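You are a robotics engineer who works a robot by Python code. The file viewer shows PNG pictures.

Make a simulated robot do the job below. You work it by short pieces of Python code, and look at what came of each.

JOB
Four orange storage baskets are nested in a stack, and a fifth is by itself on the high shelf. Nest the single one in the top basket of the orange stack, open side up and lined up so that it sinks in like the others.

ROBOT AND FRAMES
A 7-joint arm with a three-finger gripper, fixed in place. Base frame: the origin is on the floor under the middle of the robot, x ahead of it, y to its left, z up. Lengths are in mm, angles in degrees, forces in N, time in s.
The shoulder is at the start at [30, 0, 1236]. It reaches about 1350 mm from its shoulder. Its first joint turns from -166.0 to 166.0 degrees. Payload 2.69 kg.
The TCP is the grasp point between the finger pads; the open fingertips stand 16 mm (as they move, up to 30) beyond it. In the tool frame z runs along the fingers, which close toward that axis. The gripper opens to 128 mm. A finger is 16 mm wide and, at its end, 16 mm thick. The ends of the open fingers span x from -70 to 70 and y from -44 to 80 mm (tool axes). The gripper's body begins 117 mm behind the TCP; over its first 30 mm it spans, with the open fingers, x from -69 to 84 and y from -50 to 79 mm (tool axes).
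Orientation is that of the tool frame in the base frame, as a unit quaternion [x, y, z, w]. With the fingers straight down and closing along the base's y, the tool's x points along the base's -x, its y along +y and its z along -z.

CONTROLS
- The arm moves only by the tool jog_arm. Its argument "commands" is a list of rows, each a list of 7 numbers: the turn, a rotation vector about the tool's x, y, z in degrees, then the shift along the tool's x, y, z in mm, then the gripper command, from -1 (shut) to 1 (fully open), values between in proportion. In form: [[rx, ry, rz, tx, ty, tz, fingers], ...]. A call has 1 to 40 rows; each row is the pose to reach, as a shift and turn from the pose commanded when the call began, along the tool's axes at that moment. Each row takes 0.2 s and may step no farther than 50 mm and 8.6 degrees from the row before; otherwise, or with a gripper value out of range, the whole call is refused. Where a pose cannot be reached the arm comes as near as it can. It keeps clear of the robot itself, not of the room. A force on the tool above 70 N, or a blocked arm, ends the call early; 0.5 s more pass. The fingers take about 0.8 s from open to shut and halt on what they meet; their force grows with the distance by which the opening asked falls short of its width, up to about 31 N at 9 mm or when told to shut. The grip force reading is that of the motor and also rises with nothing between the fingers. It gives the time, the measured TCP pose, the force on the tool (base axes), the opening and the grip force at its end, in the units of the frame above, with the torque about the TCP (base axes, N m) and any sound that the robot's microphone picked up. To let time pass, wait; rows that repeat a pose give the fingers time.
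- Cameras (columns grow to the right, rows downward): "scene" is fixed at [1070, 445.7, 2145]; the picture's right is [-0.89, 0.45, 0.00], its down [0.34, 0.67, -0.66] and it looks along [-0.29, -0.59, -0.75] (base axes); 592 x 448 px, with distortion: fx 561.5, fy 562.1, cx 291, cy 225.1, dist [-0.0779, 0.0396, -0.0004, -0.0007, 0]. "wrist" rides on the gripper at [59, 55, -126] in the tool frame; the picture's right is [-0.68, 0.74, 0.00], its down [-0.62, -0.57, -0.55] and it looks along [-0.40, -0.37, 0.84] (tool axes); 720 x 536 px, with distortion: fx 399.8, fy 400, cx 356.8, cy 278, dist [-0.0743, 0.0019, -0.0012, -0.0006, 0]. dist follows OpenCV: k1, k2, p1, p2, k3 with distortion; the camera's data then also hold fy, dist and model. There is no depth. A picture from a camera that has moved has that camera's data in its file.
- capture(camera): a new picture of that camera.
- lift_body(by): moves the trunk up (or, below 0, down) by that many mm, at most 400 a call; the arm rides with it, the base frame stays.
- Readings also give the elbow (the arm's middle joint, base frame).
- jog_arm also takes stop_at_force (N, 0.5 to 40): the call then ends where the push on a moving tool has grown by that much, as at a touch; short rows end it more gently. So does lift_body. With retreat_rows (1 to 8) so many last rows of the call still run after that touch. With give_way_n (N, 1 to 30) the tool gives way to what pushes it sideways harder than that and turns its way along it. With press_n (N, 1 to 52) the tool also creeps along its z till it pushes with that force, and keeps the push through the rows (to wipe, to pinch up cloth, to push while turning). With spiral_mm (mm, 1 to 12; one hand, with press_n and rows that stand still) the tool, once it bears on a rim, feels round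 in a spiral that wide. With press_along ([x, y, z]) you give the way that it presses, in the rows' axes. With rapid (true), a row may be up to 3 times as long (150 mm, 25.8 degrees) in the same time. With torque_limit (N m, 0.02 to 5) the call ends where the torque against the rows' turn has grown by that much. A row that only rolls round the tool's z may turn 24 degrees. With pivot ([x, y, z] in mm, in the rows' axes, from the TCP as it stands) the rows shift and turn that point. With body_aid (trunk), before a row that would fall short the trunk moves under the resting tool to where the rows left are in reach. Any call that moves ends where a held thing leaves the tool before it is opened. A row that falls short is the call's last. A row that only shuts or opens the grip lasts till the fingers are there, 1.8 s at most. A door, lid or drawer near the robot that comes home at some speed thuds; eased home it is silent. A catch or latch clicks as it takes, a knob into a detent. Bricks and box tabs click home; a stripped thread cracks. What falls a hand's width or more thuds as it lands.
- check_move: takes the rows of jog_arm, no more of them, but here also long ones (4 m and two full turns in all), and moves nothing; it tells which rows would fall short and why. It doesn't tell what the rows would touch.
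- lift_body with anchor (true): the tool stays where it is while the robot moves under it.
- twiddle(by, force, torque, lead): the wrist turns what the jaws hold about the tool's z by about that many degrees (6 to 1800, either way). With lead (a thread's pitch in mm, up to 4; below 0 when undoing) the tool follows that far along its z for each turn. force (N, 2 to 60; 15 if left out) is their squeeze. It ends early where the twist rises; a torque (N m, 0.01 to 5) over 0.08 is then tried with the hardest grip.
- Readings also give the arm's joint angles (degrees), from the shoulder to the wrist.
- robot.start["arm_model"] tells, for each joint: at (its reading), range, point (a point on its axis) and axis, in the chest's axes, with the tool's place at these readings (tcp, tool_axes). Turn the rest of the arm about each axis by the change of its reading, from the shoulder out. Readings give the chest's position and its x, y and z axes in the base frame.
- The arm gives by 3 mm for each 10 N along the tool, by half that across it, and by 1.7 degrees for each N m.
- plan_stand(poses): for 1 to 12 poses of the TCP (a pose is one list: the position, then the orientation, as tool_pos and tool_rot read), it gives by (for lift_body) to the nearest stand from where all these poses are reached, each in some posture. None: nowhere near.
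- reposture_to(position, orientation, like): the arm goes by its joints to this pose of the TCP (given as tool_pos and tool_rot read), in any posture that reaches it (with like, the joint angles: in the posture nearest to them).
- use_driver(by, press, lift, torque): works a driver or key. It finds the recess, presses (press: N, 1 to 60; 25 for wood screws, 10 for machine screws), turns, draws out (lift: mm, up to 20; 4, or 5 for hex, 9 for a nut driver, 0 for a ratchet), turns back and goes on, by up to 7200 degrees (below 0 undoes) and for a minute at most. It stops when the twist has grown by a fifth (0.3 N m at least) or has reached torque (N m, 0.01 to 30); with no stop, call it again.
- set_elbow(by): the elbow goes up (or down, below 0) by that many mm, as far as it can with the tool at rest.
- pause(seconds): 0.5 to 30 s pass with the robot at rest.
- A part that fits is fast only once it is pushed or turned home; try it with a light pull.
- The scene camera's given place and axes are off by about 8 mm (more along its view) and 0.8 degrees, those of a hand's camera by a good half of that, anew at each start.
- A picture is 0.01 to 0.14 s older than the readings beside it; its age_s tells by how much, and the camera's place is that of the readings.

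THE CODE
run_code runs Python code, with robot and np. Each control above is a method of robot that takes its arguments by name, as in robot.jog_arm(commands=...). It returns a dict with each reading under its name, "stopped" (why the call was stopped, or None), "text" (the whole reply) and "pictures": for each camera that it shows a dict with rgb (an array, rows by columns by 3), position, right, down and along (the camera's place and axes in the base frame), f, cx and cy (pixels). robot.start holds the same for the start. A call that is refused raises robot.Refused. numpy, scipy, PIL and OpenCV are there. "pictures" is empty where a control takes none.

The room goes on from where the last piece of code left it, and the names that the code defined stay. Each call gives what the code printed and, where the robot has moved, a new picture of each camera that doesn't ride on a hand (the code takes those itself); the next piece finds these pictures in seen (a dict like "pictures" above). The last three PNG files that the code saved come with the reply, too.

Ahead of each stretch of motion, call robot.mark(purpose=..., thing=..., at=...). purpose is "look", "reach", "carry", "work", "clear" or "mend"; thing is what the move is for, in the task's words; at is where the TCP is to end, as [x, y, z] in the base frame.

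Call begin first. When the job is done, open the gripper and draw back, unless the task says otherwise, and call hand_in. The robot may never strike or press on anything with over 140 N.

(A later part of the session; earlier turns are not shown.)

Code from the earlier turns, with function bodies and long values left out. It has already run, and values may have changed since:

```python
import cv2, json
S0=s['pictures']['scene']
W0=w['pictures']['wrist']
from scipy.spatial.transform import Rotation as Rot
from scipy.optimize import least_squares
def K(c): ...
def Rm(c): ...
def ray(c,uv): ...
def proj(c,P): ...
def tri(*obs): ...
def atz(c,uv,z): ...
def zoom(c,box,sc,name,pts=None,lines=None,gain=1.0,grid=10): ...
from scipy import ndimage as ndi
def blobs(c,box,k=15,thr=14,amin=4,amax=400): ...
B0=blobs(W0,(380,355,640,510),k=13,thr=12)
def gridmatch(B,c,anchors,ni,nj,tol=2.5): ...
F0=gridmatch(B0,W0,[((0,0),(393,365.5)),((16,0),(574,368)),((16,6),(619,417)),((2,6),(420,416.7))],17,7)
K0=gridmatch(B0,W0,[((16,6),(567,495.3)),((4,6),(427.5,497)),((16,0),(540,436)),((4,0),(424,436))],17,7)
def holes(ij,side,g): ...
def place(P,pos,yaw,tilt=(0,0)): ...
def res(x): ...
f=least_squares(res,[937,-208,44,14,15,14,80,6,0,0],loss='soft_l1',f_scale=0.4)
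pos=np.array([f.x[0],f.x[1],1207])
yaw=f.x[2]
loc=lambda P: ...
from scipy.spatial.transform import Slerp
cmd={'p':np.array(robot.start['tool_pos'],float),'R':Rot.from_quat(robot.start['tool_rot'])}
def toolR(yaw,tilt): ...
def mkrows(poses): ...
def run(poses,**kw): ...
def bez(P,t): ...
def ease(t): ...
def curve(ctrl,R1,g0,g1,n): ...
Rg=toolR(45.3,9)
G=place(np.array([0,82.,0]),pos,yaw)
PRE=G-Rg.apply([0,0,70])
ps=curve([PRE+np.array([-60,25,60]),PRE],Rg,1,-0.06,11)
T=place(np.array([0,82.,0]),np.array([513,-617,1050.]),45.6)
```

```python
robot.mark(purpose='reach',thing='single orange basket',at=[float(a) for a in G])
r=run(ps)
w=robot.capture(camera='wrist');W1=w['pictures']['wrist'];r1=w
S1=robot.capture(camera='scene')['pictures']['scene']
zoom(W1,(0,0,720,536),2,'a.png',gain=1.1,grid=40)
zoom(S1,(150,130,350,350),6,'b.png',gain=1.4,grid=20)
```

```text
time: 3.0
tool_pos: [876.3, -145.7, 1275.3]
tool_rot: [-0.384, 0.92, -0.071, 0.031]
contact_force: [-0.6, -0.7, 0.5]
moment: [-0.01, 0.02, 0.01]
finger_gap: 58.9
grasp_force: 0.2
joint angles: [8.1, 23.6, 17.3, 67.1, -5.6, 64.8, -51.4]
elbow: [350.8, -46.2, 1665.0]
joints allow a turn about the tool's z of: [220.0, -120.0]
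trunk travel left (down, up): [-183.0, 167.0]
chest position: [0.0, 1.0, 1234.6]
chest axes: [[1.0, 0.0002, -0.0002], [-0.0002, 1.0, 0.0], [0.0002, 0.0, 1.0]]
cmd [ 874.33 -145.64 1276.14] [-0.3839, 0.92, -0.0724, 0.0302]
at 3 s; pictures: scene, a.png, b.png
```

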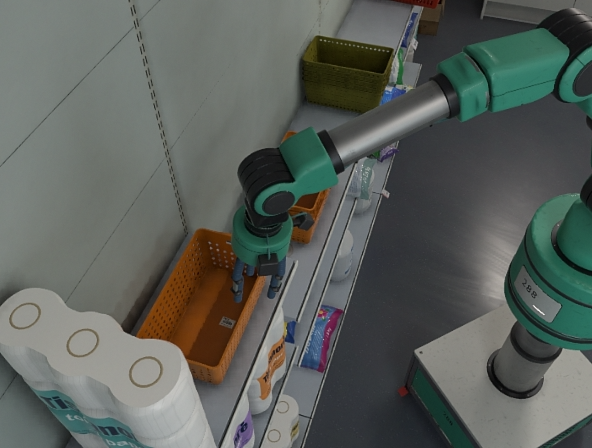

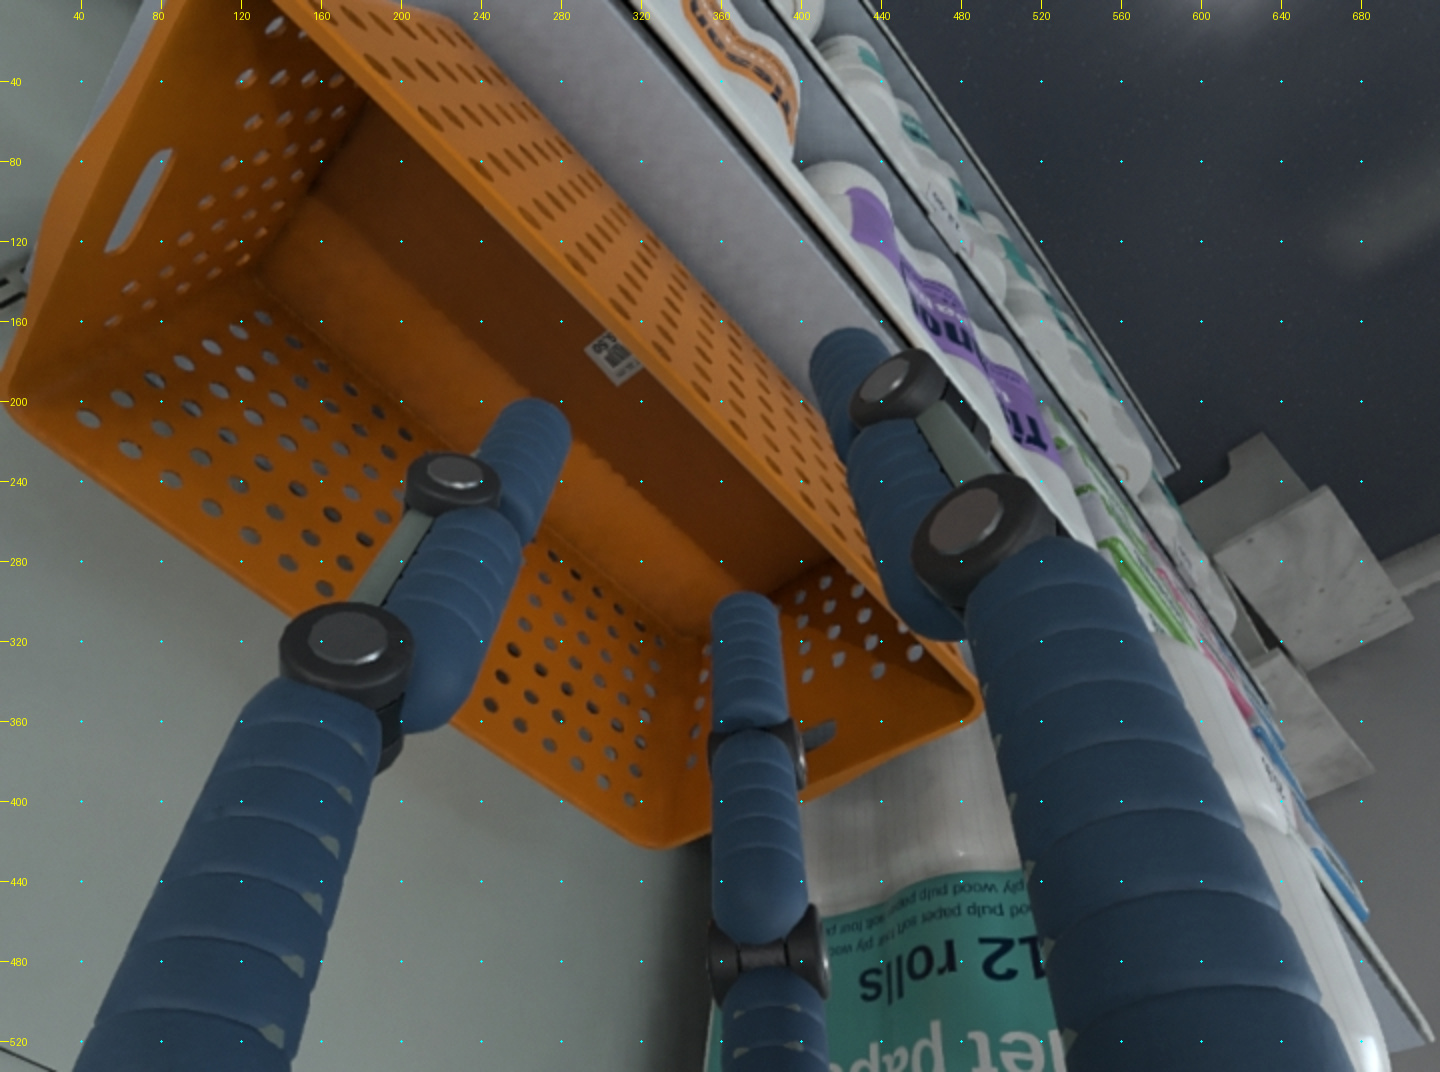

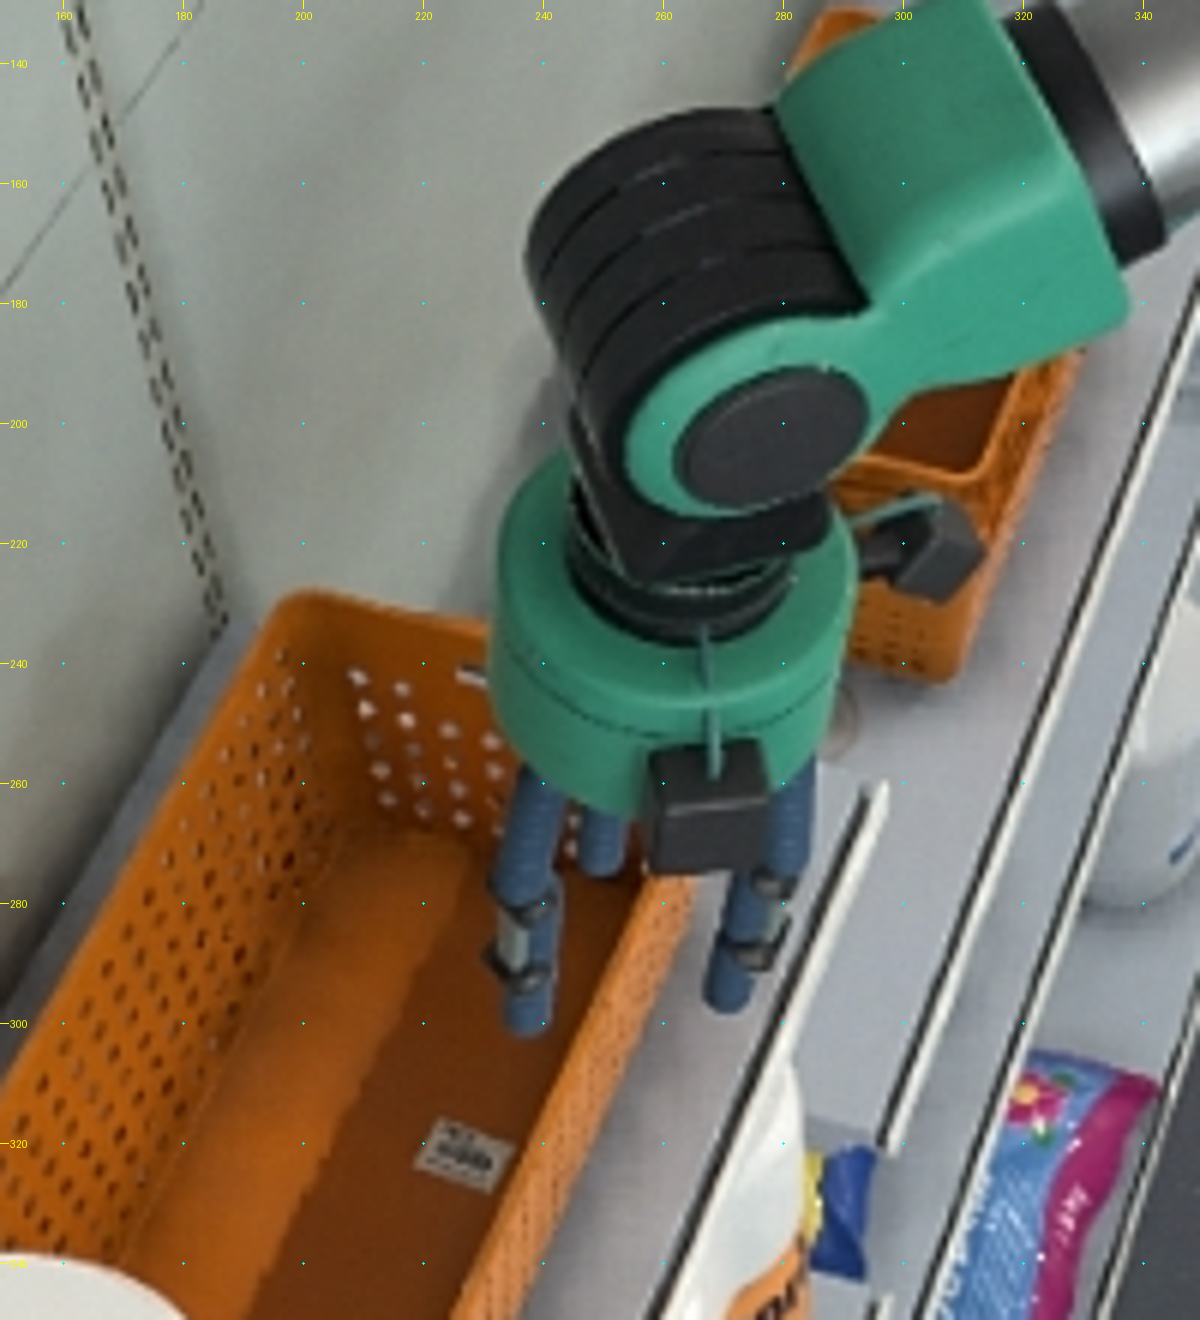

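```python
B1=np.vstack([blobs(W1,(20,140,340,420),k=21,thr=16,amin=8)])
K1=gridmatch(B1,W1,[((0,6),(43,209)),((0,0),(130,158)),((16,6),(314,399)),((6,6),(161.5,293.5)),((5,0),(202,216.5))],17,7,tol=3)
B1f=blobs(W1,(170,0,450,300),k=21,thr=22,amin=8)
g=list(f.x[3:8])+[13.]
IJ=np.array([(i,j) for i in range(17) for j in range(7)],float)
def res(x):
    pos=x[0:3];g=list(x[4:9])+[13.]
    r=[(proj(c,place(holes(M[0],s,g),pos,x[3],x[9:11]))-M[1]).ravel() for c,M,s in[(W0,F0,1),(W0,K0,-1),(W1,K1,-1)]]
    return np.concatenate(r+[x[9:11]/0.5])
f1=least_squares(res,[940,-211,1207,45,14.5,15.9,14.2,83,7.4,0,0],loss='soft_l1',f_scale=0.4);print(f1.x,np.sqrt(np.mean(f1.fun**2)))
x=f1.x;g=list(x[4:9])+[13.]
pp=np.vstack([proj(W1,place(holes(IJ,s,g),x[:3],x[3],x[9:11])) for s in(1,-1)])
zoom(W1,(0,0,500,440),3,'a.png',pts=pp,gain=1.3,grid=20)
zoom(W1,(0,120,360,440),4,'b.png',pts=K1[1],gain=1.3,grid=0)
```

```text
matched 89 rms 0.79
[ 952.54 -217.21 1199.28   44.98   14.91   16.34   14.4    86.94    7.58
    0.63    0.24] 0.7409393240512603
at 3 s; pictures: a.png, b.png
```

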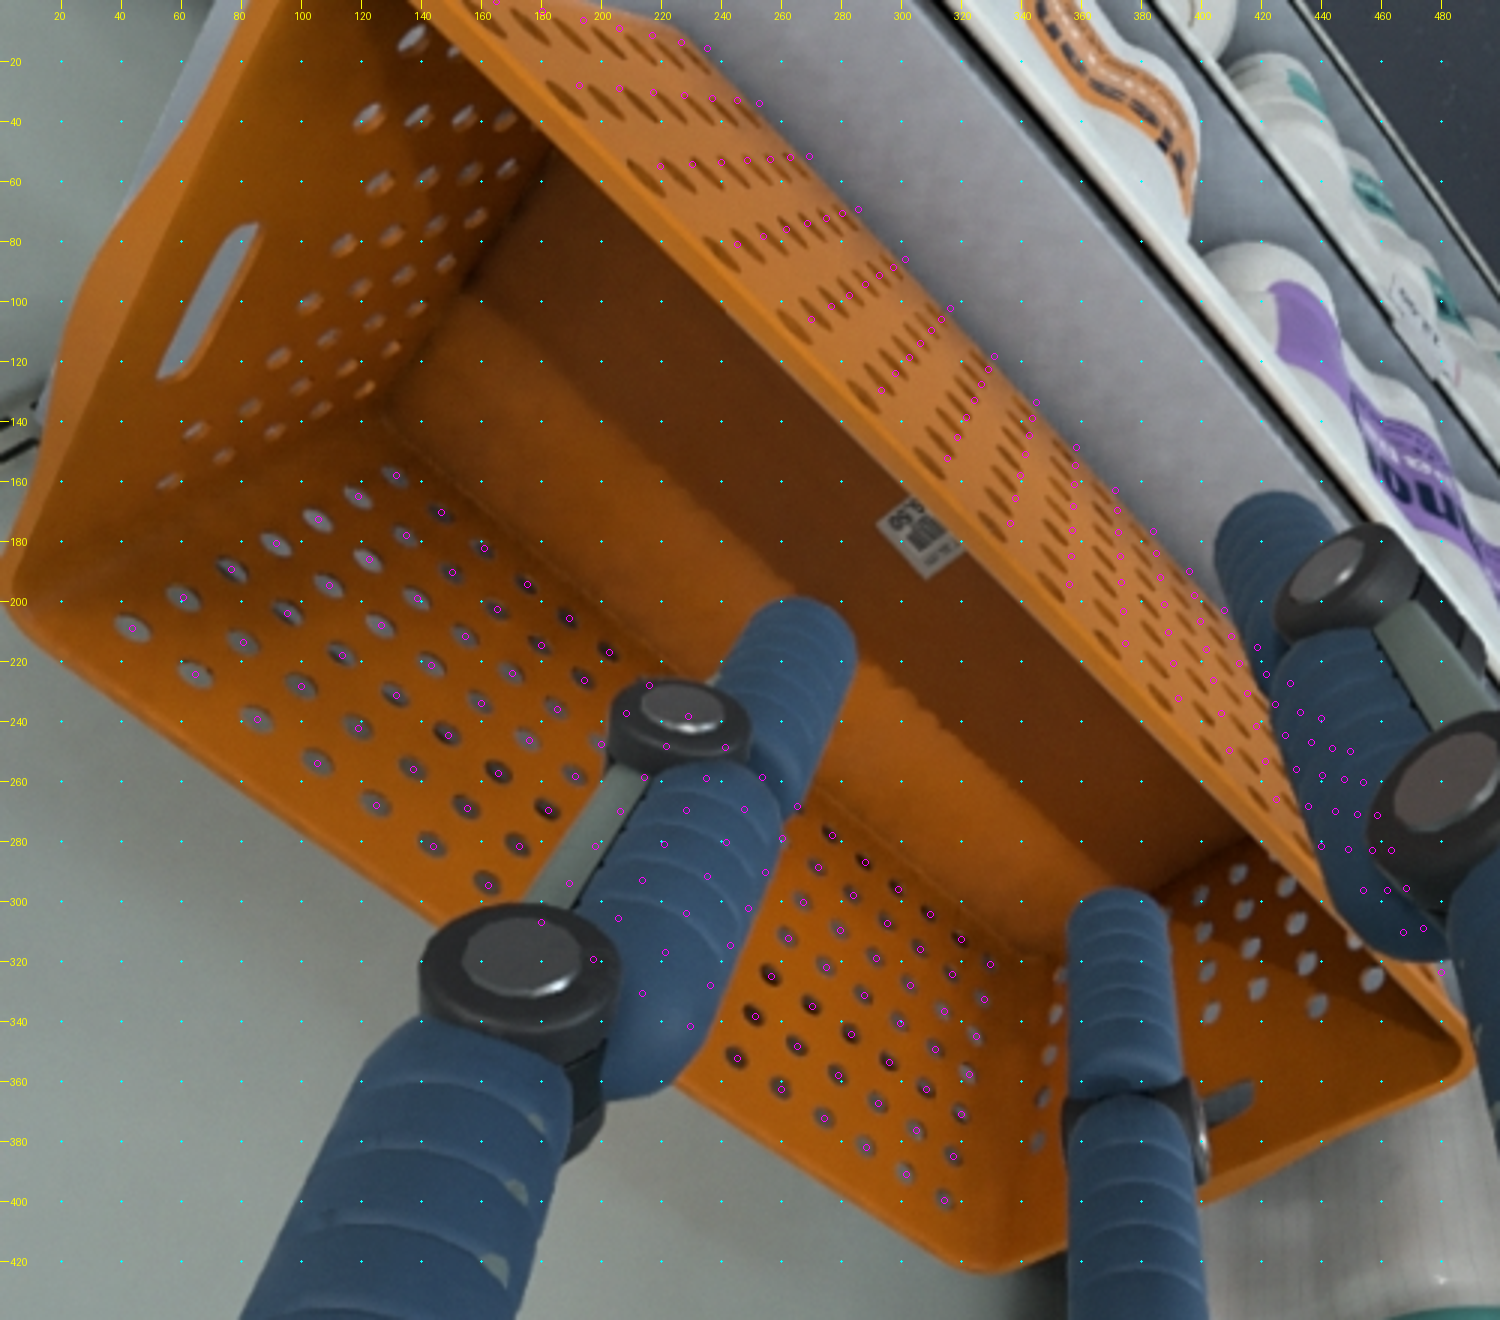

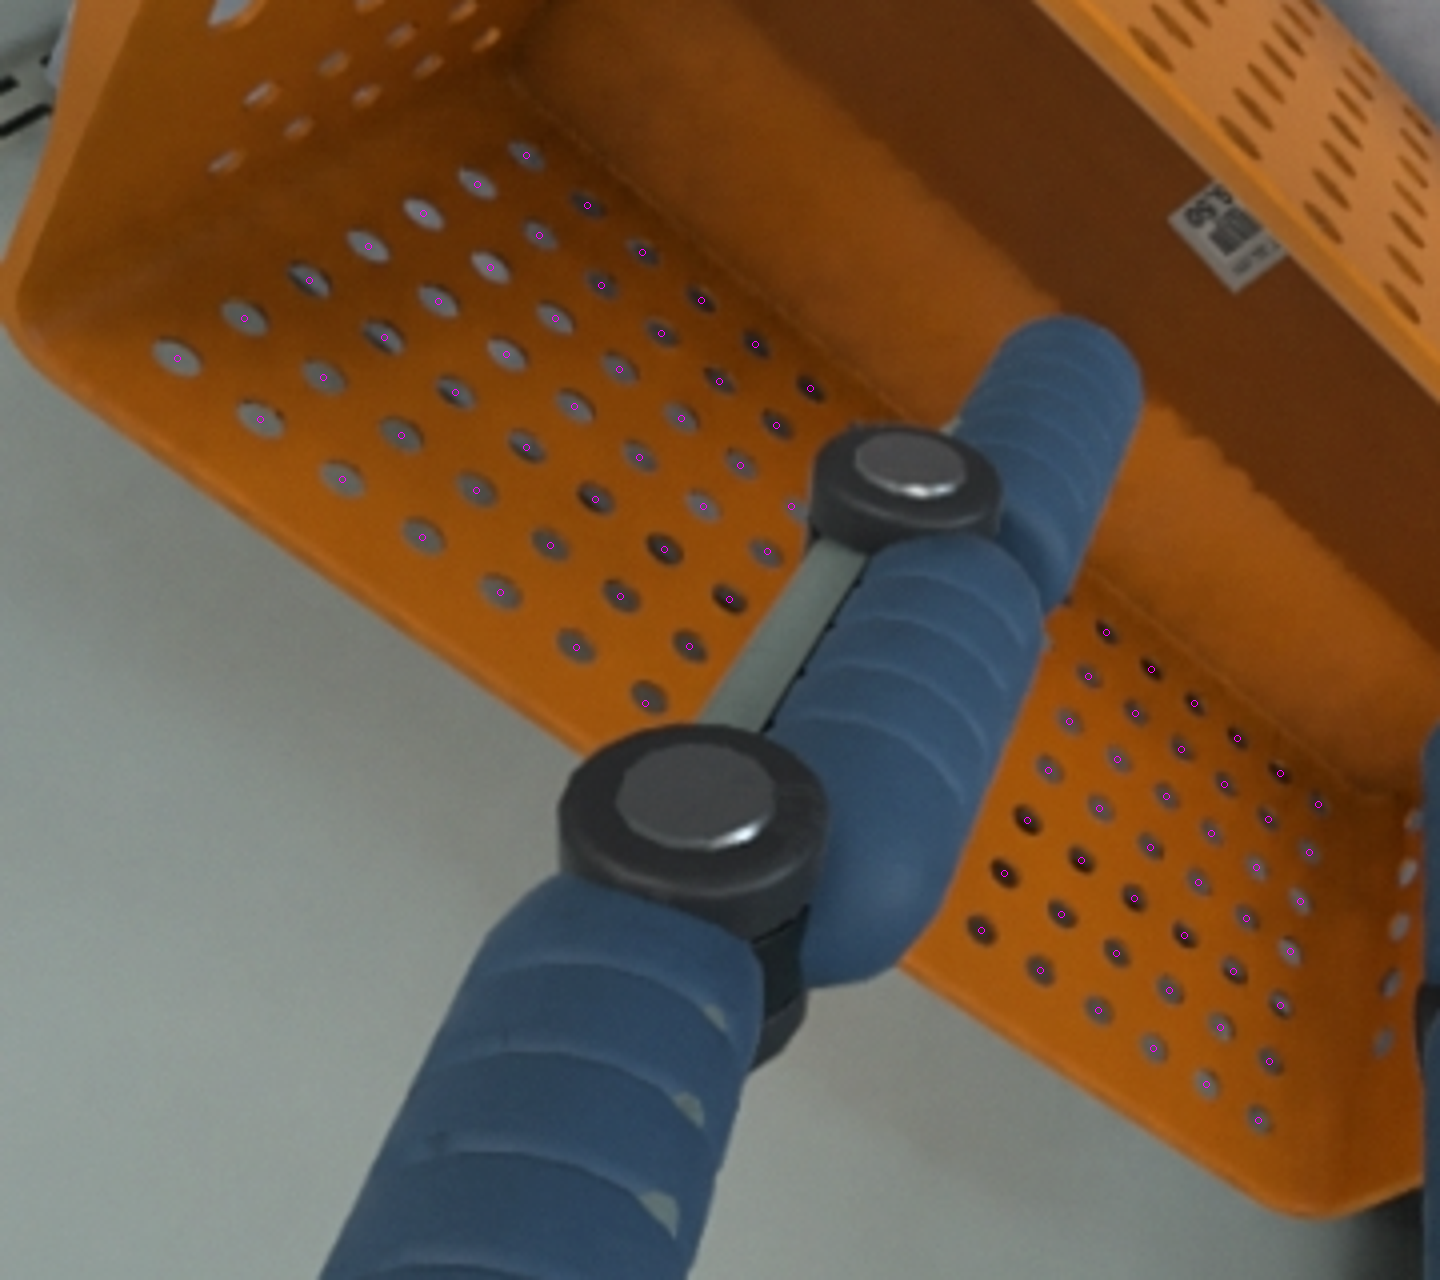

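```python
F1=(np.array([(3,6),(4,6),(5,6),(6,6),(7,6),(8,6),(9,6),(10,6),(11,6),(12,6),(13,6),(3,5),(3,4),(4,5),(4,4),(2,6),(2,5),(2,4),(2,3)],float),
    np.array([(214.5,58.5),(240,84),(264.5,108),(287,130.5),(309.5,152.5),(330.5,174),(350,194),(368.5,213.5),(386.5,231),(403,249),(419.5,265),(226,58),(236,56.5),(249,81.5),(257.5,78.5),(188,32.5),(201.5,33.5),(213.5,34.5),(224,35)]))
F1=(F1[0]-[1,0],F1[1])
def corr(c,e):
    c=dict(c);M=Rm(c);M2=Rot.from_rotvec(e[:3],degrees=True).as_matrix()@M
    c['right'],c['down'],c['along']=M2;c['position']=c['position']+M.T@e[3:6];return c
def res(x):
    pos=x[0:3];g=list(x[4:9])+[13.];e=x[11:17]
    r=[(proj(corr(c,e),place(holes(M[0],s,g),pos,x[3],x[9:11]))-M[1]).ravel() for c,M,s in[(W0,F0,1),(W0,K0,-1),(W1,K1,-1),(W1,F1,1)]]
    return np.concatenate(r+[x[9:11]/0.1,e[:3]/0.4,e[3:]/3])
f1=least_squares(res,[950,-215,1200,45,14.5,15.9,14.2,83,7.4,0,0]+[0]*6,loss='soft_l1',f_scale=1.0);print(f1.x,np.sqrt(np.mean(f1.fun**2)))
x=f1.x;g=list(x[4:9])+[13.];E=x[11:17]
C1=corr(W1,E);C0=corr(W0,E)
pp=np.vstack([proj(C1,place(holes(IJ,s,g),x[:3],x[3],x[9:11])) for s in(1,-1)])
zoom(W1,(130,0,500,370),4,'a.png',pts=pp,gain=1.3,grid=20)
pos=x[:3];yaw=x[3]
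loc=lambda P:Rot.from_euler('z',-yaw,degrees=True).apply(P-pos)
for dz in (-3,0,3):
  print('dz',dz)
  for uv in [(420,424.5),(420,429),(430,510),(560,508.5)]: print(' W0',uv,loc(atz(C0,uv,pos[2]+dz)))
  for uv in [(300,162.5),(303,157),(100,278),(270,392),(50,90),(440,383)]: print(' W1',uv,loc(atz(C1,uv,pos[2]+dz)))
# fingers in the tool frame
def toolcam(c,r):
    R=Rot.from_quat(r['tool_rot']);c=dict(c)
    for k in('right','down','along'): c[k]=R.inv().apply(c[k])
    c['position']=R.inv().apply(c['position']-np.array(r['tool_pos']));return c
T1=toolcam(C1,r1);T0=toolcam(C0,robot.start)
for z in (14,18,22):
    print(z,[atz(T1,uv,z) for uv in [(266,218),(425,184),(372,312)]])
print([atz(T0,uv,8) for uv in [(166,211),(516,134),(387,384)]])
```

```text
[ 956.26 -222.42 1196.29   45.03   15.08   16.47   14.72   86.14    7.31
   -0.04   -0.03   -0.01    0.2    -0.2    -1.38    1.32    0.97] 0.26329169978881944
dz -3
 W0 (420, 424.5) [-100.65   86.62   -3.  ]
 W0 (420, 429) [-99.62  78.78  -3.  ]
 W0 (430, 510) [ -61.78 -101.44   -3.  ]
 W0 (560, 508.5) [ 123.28 -103.65   -3.  ]
 W1 (300, 162.5) [-34.2   83.06  -3.  ]
 W1 (303, 157) [-35.22  86.61  -3.  ]
 W1 (100, 278) [-74.24 -99.8   -3.  ]
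 W1 (270, 392) [ 92.27 -99.68  -3.  ]
 W1 (50, 90) [-153.84    9.88   -3.  ]
 W1 (440, 383) [165.19  31.81  -3.  ]
dz 0
 W0 (420, 424.5) [-101.57   90.67    0.  ]
 W0 (420, 429) [-100.54   82.91    0.  ]
 W0 (430, 510) [-63.13 -95.27   0.  ]
 W0 (560, 508.5) [119.85 -97.46   0.  ]
 W1 (300, 162.5) [-34.62  84.54   0.  ]
 W1 (303, 157) [-35.63  88.04   0.  ]
 W1 (100, 278) [-74.05 -95.56   0.  ]
 W1 (270, 392) [ 89.94 -95.45   0.  ]
 W1 (50, 90) [-152.46   12.47    0.  ]
 W1 (440, 383) [161.76  34.06   0.  ]
dz 3
 W0 (420, 424.5) [-102.48   94.72    3.  ]
 W0 (420, 429) [-101.47   87.05    3.  ]
 W0 (430, 510) [-64.49 -89.11   3.  ]
 W0 (560, 508.5) [116.42 -91.27   3.  ]
 W1 (300, 162.5) [-35.04  86.02   3.  ]
 W1 (303, 157) [-36.03  89.47   3.  ]
 W1 (100, 278) [-73.87 -91.33   3.  ]
 W1 (270, 392) [ 87.62 -91.22   3.  ]
 W1 (50, 90) [-151.08   15.05    3.  ]
 W1 (440, 383) [158.34  36.31   3.  ]
Traceback (most recent call last):
  File "code9", line 28, in <module>
    T1=toolcam(C1,r1);T0=toolcam(C0,robot.start)
  File "code9", line 25, in toolcam
    R=Rot.from_quat(r['tool_rot']);c=dict(c)
                    ~^^^^^^^^^^^^
KeyError: 'tool_rot'
at 3 s; pictures: a.png
```

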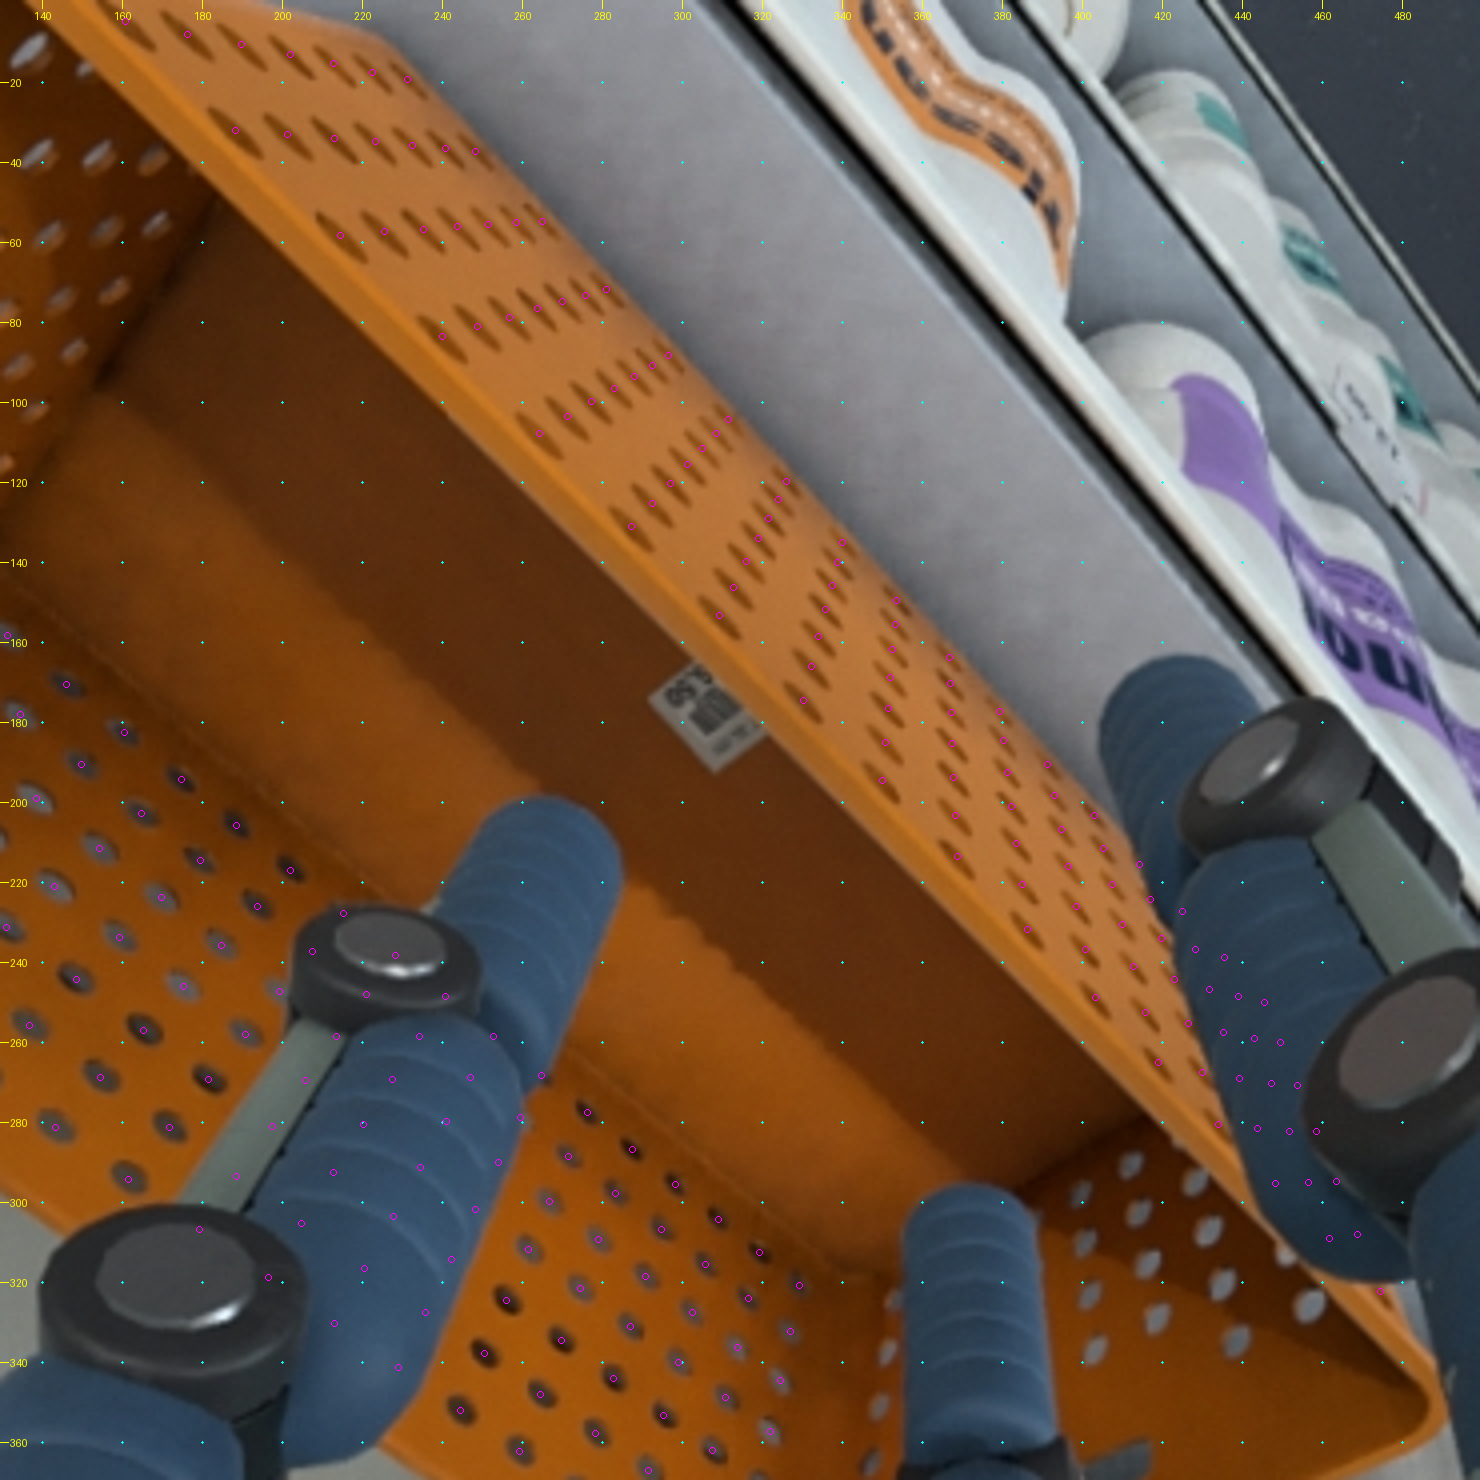

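```python
r1=r
T1=toolcam(C1,r1);T0=toolcam(C0,robot.start)
print(T1['position'],T0['position'])
for z in (14,18,22,26):
    print(z,[atz(T1,uv,z) for uv in [(266,218),(425,184),(372,312)]])
for z in (6,8,10): print([atz(T0,uv,z) for uv in [(166,211),(516,134),(387,384)]])
R1=Rot.from_quat(r1['tool_rot'])
for P in [(0,86.3,2.5),(0,90,2.5)]:
    Q=place(np.array(P),pos,yaw);print(Q,R1.inv().apply(Q-r1['tool_pos']))
```

```text
[  59.27   52.06 -127.06] [  58.88   53.23 -125.21]
14 [array([ 35.57, -17.74,  14.  ]), array([ 4.67, 35.58, 14.  ]), array([-26.47, -18.25,  14.  ])]
18 [array([ 34.9 , -19.72,  18.  ]), array([ 3.12, 35.11, 18.  ]), array([-28.9 , -20.25,  18.  ])]
22 [array([ 34.23, -21.7 ,  22.  ]), array([ 1.58, 34.64, 22.  ]), array([-31.33, -22.24,  22.  ])]
26 [array([ 33.56, -23.68,  26.  ]), array([ 0.03, 34.17, 26.  ]), array([-33.77, -24.23,  26.  ])]
[array([ 63.14, -35.69,   6.  ]), array([ 1.08, 70.54,  6.  ]), array([-59.08, -35.81,   6.  ])]
[array([ 63.21, -37.04,   8.  ]), array([ 0.2, 70.8,  8. ]), array([-60.87, -37.16,   8.  ])]
[array([ 63.27, -38.4 ,  10.  ]), array([-0.68, 71.07, 10.  ]), array([-62.67, -38.52,  10.  ])]
[ 895.21 -161.42 1198.79] [ -1.92 -12.39  79.38]
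[ 892.59 -158.81 1198.79] [-1.94 -8.73 78.81]
at 3 s; pictures: none, as the robot has not moved
```

```python
M0=toolcam(W0,robot.start)
def toolpose(c):
    A=Rm(c).T@Rm(M0); R=Rot.from_matrix(A); return c['position']-R.apply(M0['position']),R
p1,Rr=toolpose(W1);print('pose from picture',p1,Rr.as_quat().round(4).tolist())
G=p1+Rr.apply([-3.4,-10.8,80]);print('G',G)
robot.mark(purpose='reach',thing='single orange basket',at=[float(a) for a in G])
ps=curve([G-Rg.apply([0,0,55]),G],Rg,-0.06,-0.3,6)+[(G,Rg,-1)]
r=run(ps)
W2=robot.capture(camera='wrist')['pictures']['wrist'];print(toolpose(W2)[0])
C2=corr(W2,E)
pp=np.vstack([proj(C2,place(holes(IJ,s,g),pos,yaw)) for s in(1,-1)])
zoom(W2,(0,0,720,536),2,'a.png',pts=pp,gain=1.2,grid=40)
```

```text
pose from picture [ 876.55 -147.06 1277.28] [-0.3837, 0.9201, -0.0724, 0.03]
G [ 895.39 -160.97 1199.95]
time: 5.5
tool_pos: [895.7, -161.0, 1199.1]
tool_rot: [-0.384, 0.92, -0.071, 0.032]
contact_force: [0.1, 0.1, 0.1]
moment: [-0.02, 0.03, -0.02]
finger_gap: 11.6
grasp_force: 30.3
joint angles: [8.9, 27.5, 19.3, 66.4, -5.9, 59.5, -51.5]
elbow: [387.3, -55.9, 1635.9]
joints allow a turn about the tool's z of: [220.0, -120.0]
trunk travel left (down, up): [-183.0, 167.0]
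chest position: [-0.1, 1.0, 1234.6]
chest axes: [[1.0, 0.0002, -0.0002], [-0.0002, 1.0, 0.0], [0.0002, 0.0, 1.0]]
cmd [ 895.39 -160.97 1199.95] [-0.3839, 0.92, -0.0724, 0.0302]
[ 895.95 -161.27 1200.36]
at 6 s; pictures: scene, a.png
```

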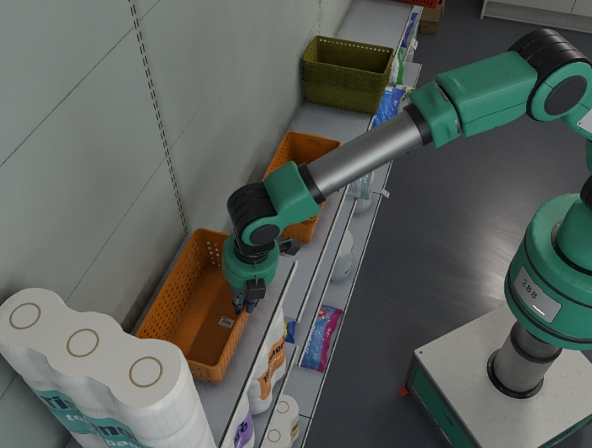

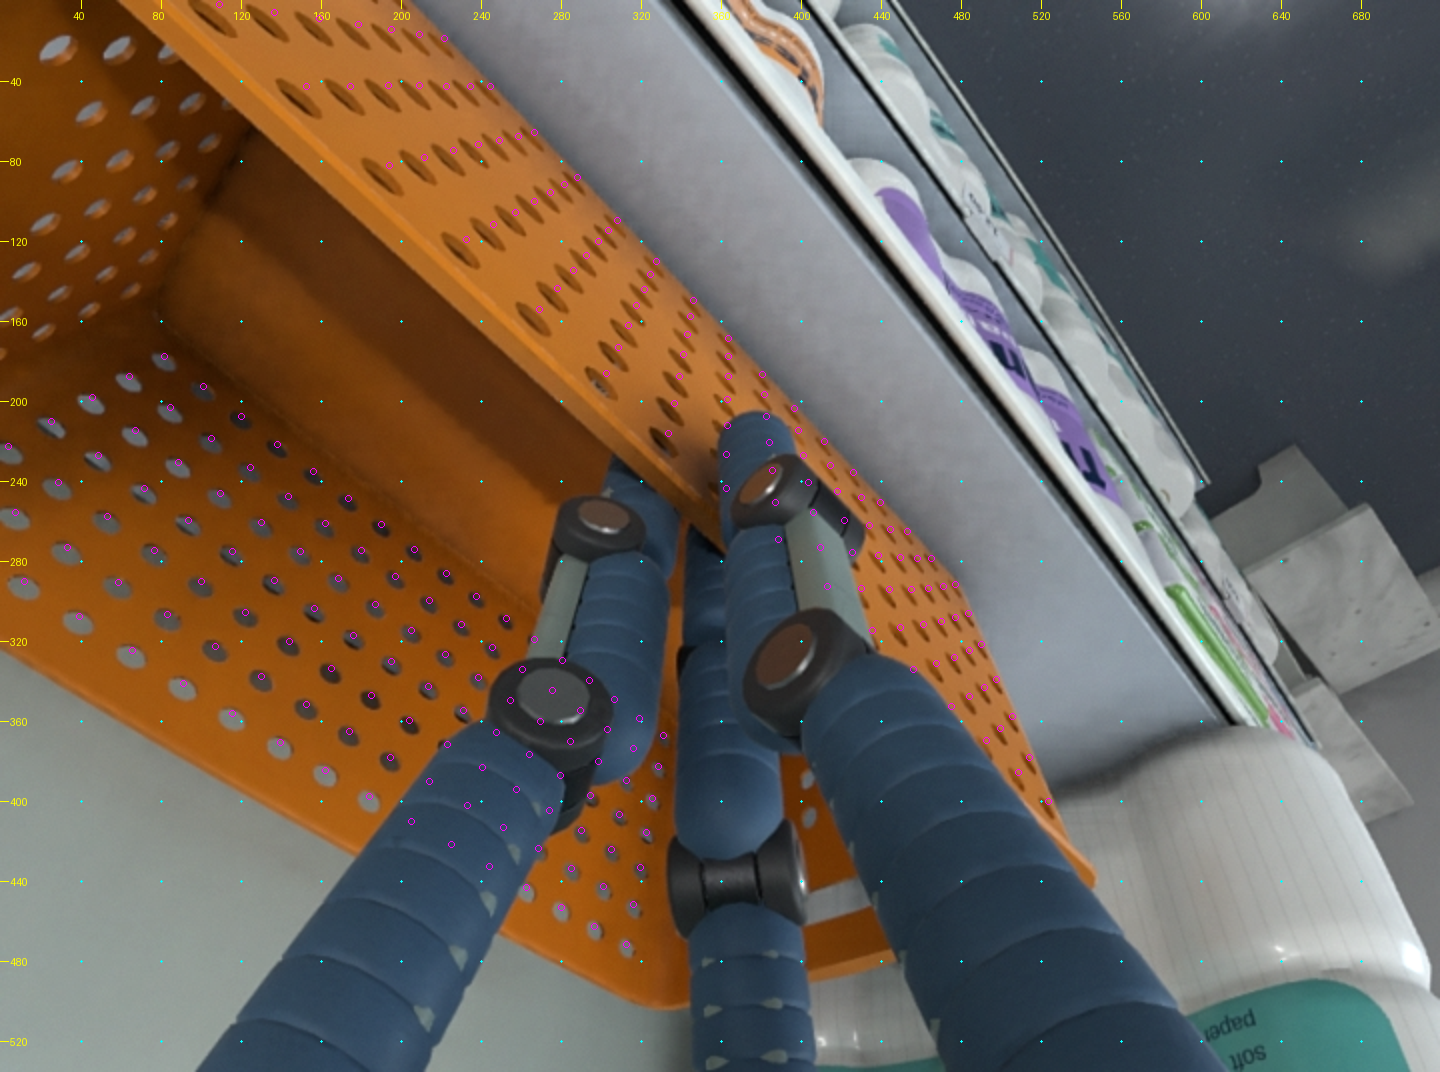

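```python
U=np.array([np.cos(np.radians(45.0)),np.sin(np.radians(45.0)),0]);V=np.array([-U[1],U[0],0]);Z=np.array([0,0,1.])
print('paper base',[loc(atz(C2,uv,1083)) for uv in[(545,392),(580,370),(620,363)]])
L1=G+50*Z-25*U+3*V
robot.mark(purpose='carry',thing='single orange basket',at=[460,-565,1036])
r=run(curve([G+35*Z,L1],Rg,-1,-1,5))
W3=robot.capture(camera='wrist')['pictures']['wrist'];print(toolpose(W3)[0])
S3=robot.capture(camera='scene')['pictures']['scene']
zoom(W3,(0,0,720,536),2,'a.png',gain=1.2,grid=40)
```

```text
paper base [array([ 275.1 ,   53.64, -113.29]), array([ 262.72,   92.5 , -113.29]), array([ 273.86,  123.45, -113.29])]
time: 7.0
tool_pos: [877.6, -175.3, 1249.4]
tool_rot: [-0.384, 0.92, -0.071, 0.032]
contact_force: [0.0, -0.7, -1.9]
moment: [0.08, 0.12, -0.01]
finger_gap: 11.6
grasp_force: 30.1
joint angles: [10.2, 24.6, 18.1, 67.3, -5.5, 62.7, -53.3]
elbow: [355.8, -58.2, 1659.0]
joints allow a turn about the tool's z of: [220.0, -110.0]
trunk travel left (down, up): [-183.0, 167.0]
chest position: [0.0, 1.0, 1234.6]
chest axes: [[1.0, 0.0002, -0.0002], [-0.0002, 1.0, 0.0], [0.0002, 0.0, 1.0]]
cmd [ 875.59 -176.53 1249.95] [-0.3839, 0.92, -0.0724, 0.0302]
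[ 876.96 -177.23 1250.08]
at 7 s; pictures: scene, a.png
```

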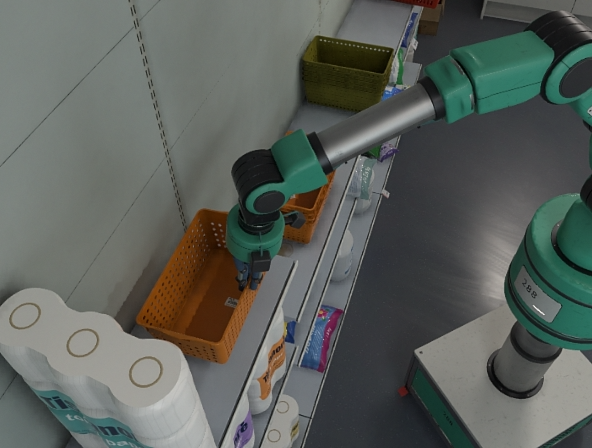

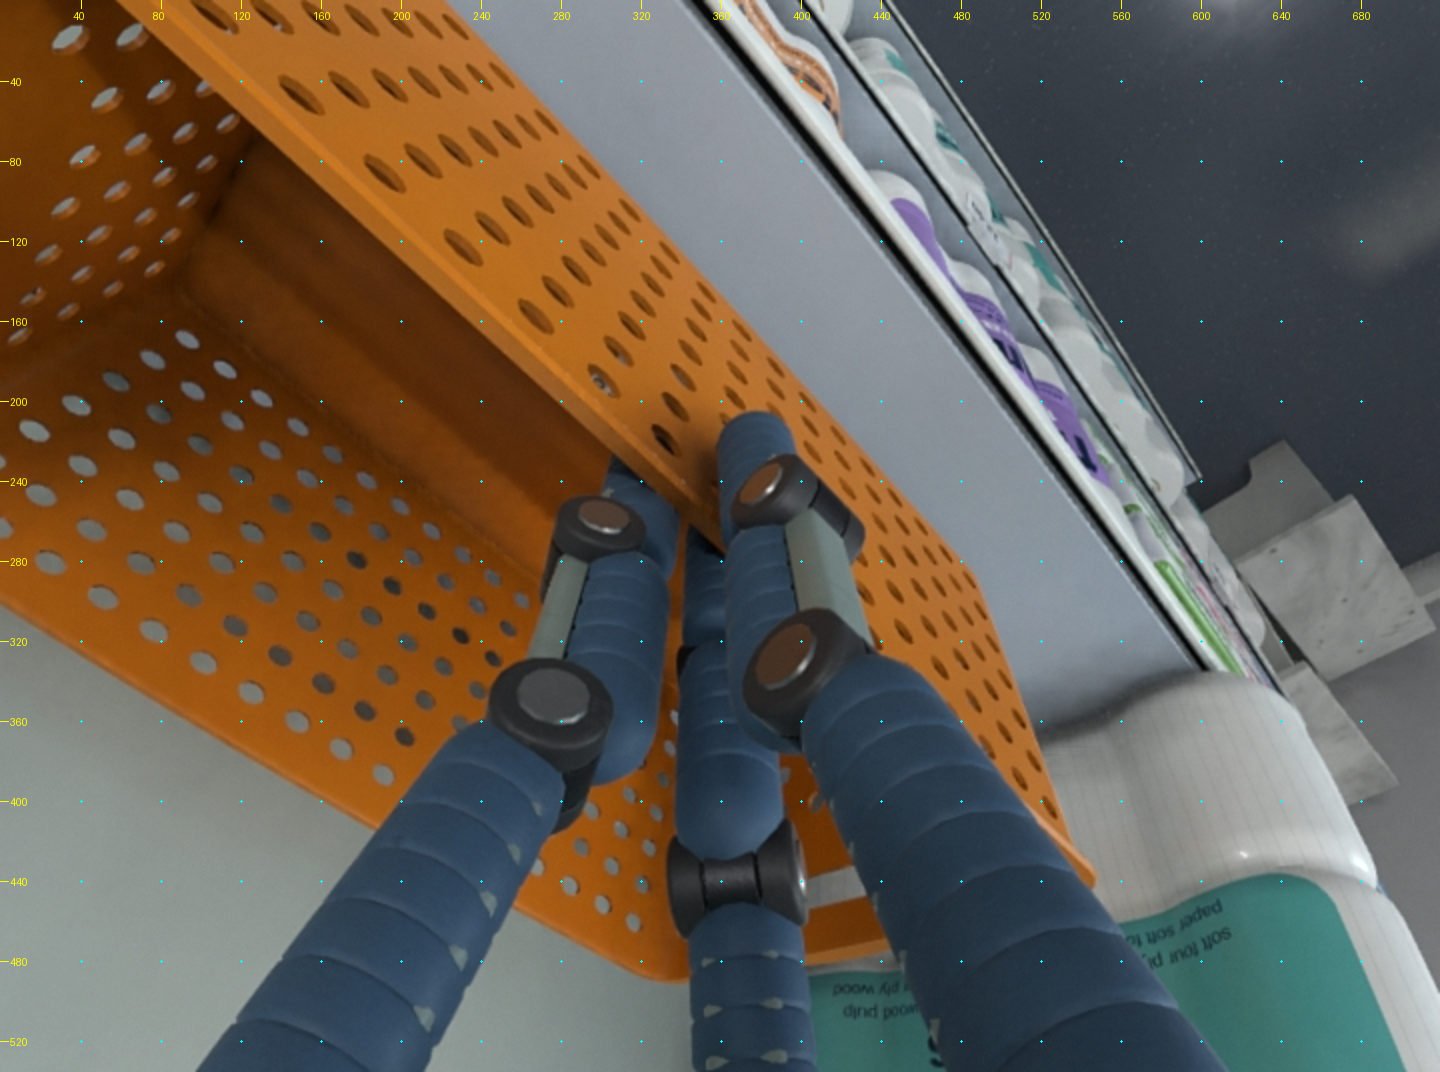

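```python
HP=np.vstack([holes(IJ,1,g),holes(IJ,-1,g)])
def fitpose(c,B,p0,R0,anch=None,tols=(6,4,3,2.5)):
    x=np.zeros(6)
    P=lambda x,H:(Rot.from_rotvec(x[3:],degrees=True)*R0).apply(H)+p0+x[:3]
    if anch is not None:
        H=np.vstack([holes(np.array([a[0]],float),a[1],g) for a in anch]);uv=np.array([a[2] for a in anch])
        x=least_squares(lambda x:(proj(c,P(x,H))-uv).ravel(),x).x
    for tol in tols:
        D=np.linalg.norm(proj(c,P(x,HP))[:,None]-B[None],axis=2);k=D.argmin(1);ok=D.min(1)<tol
        f=least_squares(lambda x:(proj(c,P(x,HP[ok]))-B[k[ok]]).ravel(),x,loss='soft_l1',f_scale=0.5);x=f.x
    print('n',ok[:119].sum(),ok[119:].sum(),'rms',np.sqrt(np.mean(f.fun**2)).round(2))
    return p0+x[:3],Rot.from_rotvec(x[3:],degrees=True)*R0,(np.nonzero(ok)[0],B[k[ok]])
C3=corr(W3,E)
B3=blobs(W3,(0,0,560,500),k=31,thr=20,amin=8)
pb,Rb,m3=fitpose(C3,B3,pos+L1-G,Rot.from_euler('z',45,degrees=True),[((16,6),-1,(316.5,460)),((2,6),-1,(25,280)),((9,6),-1,(191,386)),((0,0),-1,(93,169)),((2,6),1,(151,47)),((7,6),1,(332,219))])
print(pb,Rb.as_euler('ZYX',degrees=True))
B2=blobs(W2,(0,0,560,500),k=31,thr=20,amin=8)
pb2,Rb2,m2=fitpose(C2,B2,pos-2*V,Rot.from_euler('z',45,degrees=True));print(pb2,Rb2.as_euler('ZYX',degrees=True))
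def outline(a,b,z,rad=12):
    P=[]
    for sx,sy,a0 in[(1,1,0),(-1,1,90),(-1,-1,180),(1,-1,270)]:
        for t in np.radians(np.linspace(a0,a0+90,6)): P.append([sx*(a-rad)+rad*np.cos(t),sy*(b-rad)+rad*np.sin(t),z])
    P=np.array(P+[P[0]]);out=[]
    for p,q in zip(P[:-1],P[1:]):
        n=max(1,int(np.linalg.norm(q-p)/6));out+=[p+(q-p)*k/n for k in range(n)]
    return np.array(out+[out[0]])
RIM=outline(156,90.5,2.5)
zoom(W3,(0,0,720,536),2,'a.png',pts=proj(C3,Rb.apply(HP)+pb),lines=[proj(C3,Rb.apply(RIM)+pb)],gain=1.2,grid=40)
zoom(W1,(0,0,500,440),3,'b.png',lines=[proj(C1,place(RIM,pos,yaw))],gain=1.3,grid=20)
zoom(S3,(120,110,360,390),5,'c.png',lines=[proj(S3,Rb.apply(RIM)+pb)],gain=1.3,grid=10)
```

```text
n 92 80 rms 0.25
[ 938.73 -238.77 1241.99] [45.26 -0.04  3.74]
n 58 84 rms 0.34
[ 957.8  -223.05 1197.51] [45.2  -0.05  0.23]
at 7 s; pictures: a.png, b.png, c.png
```

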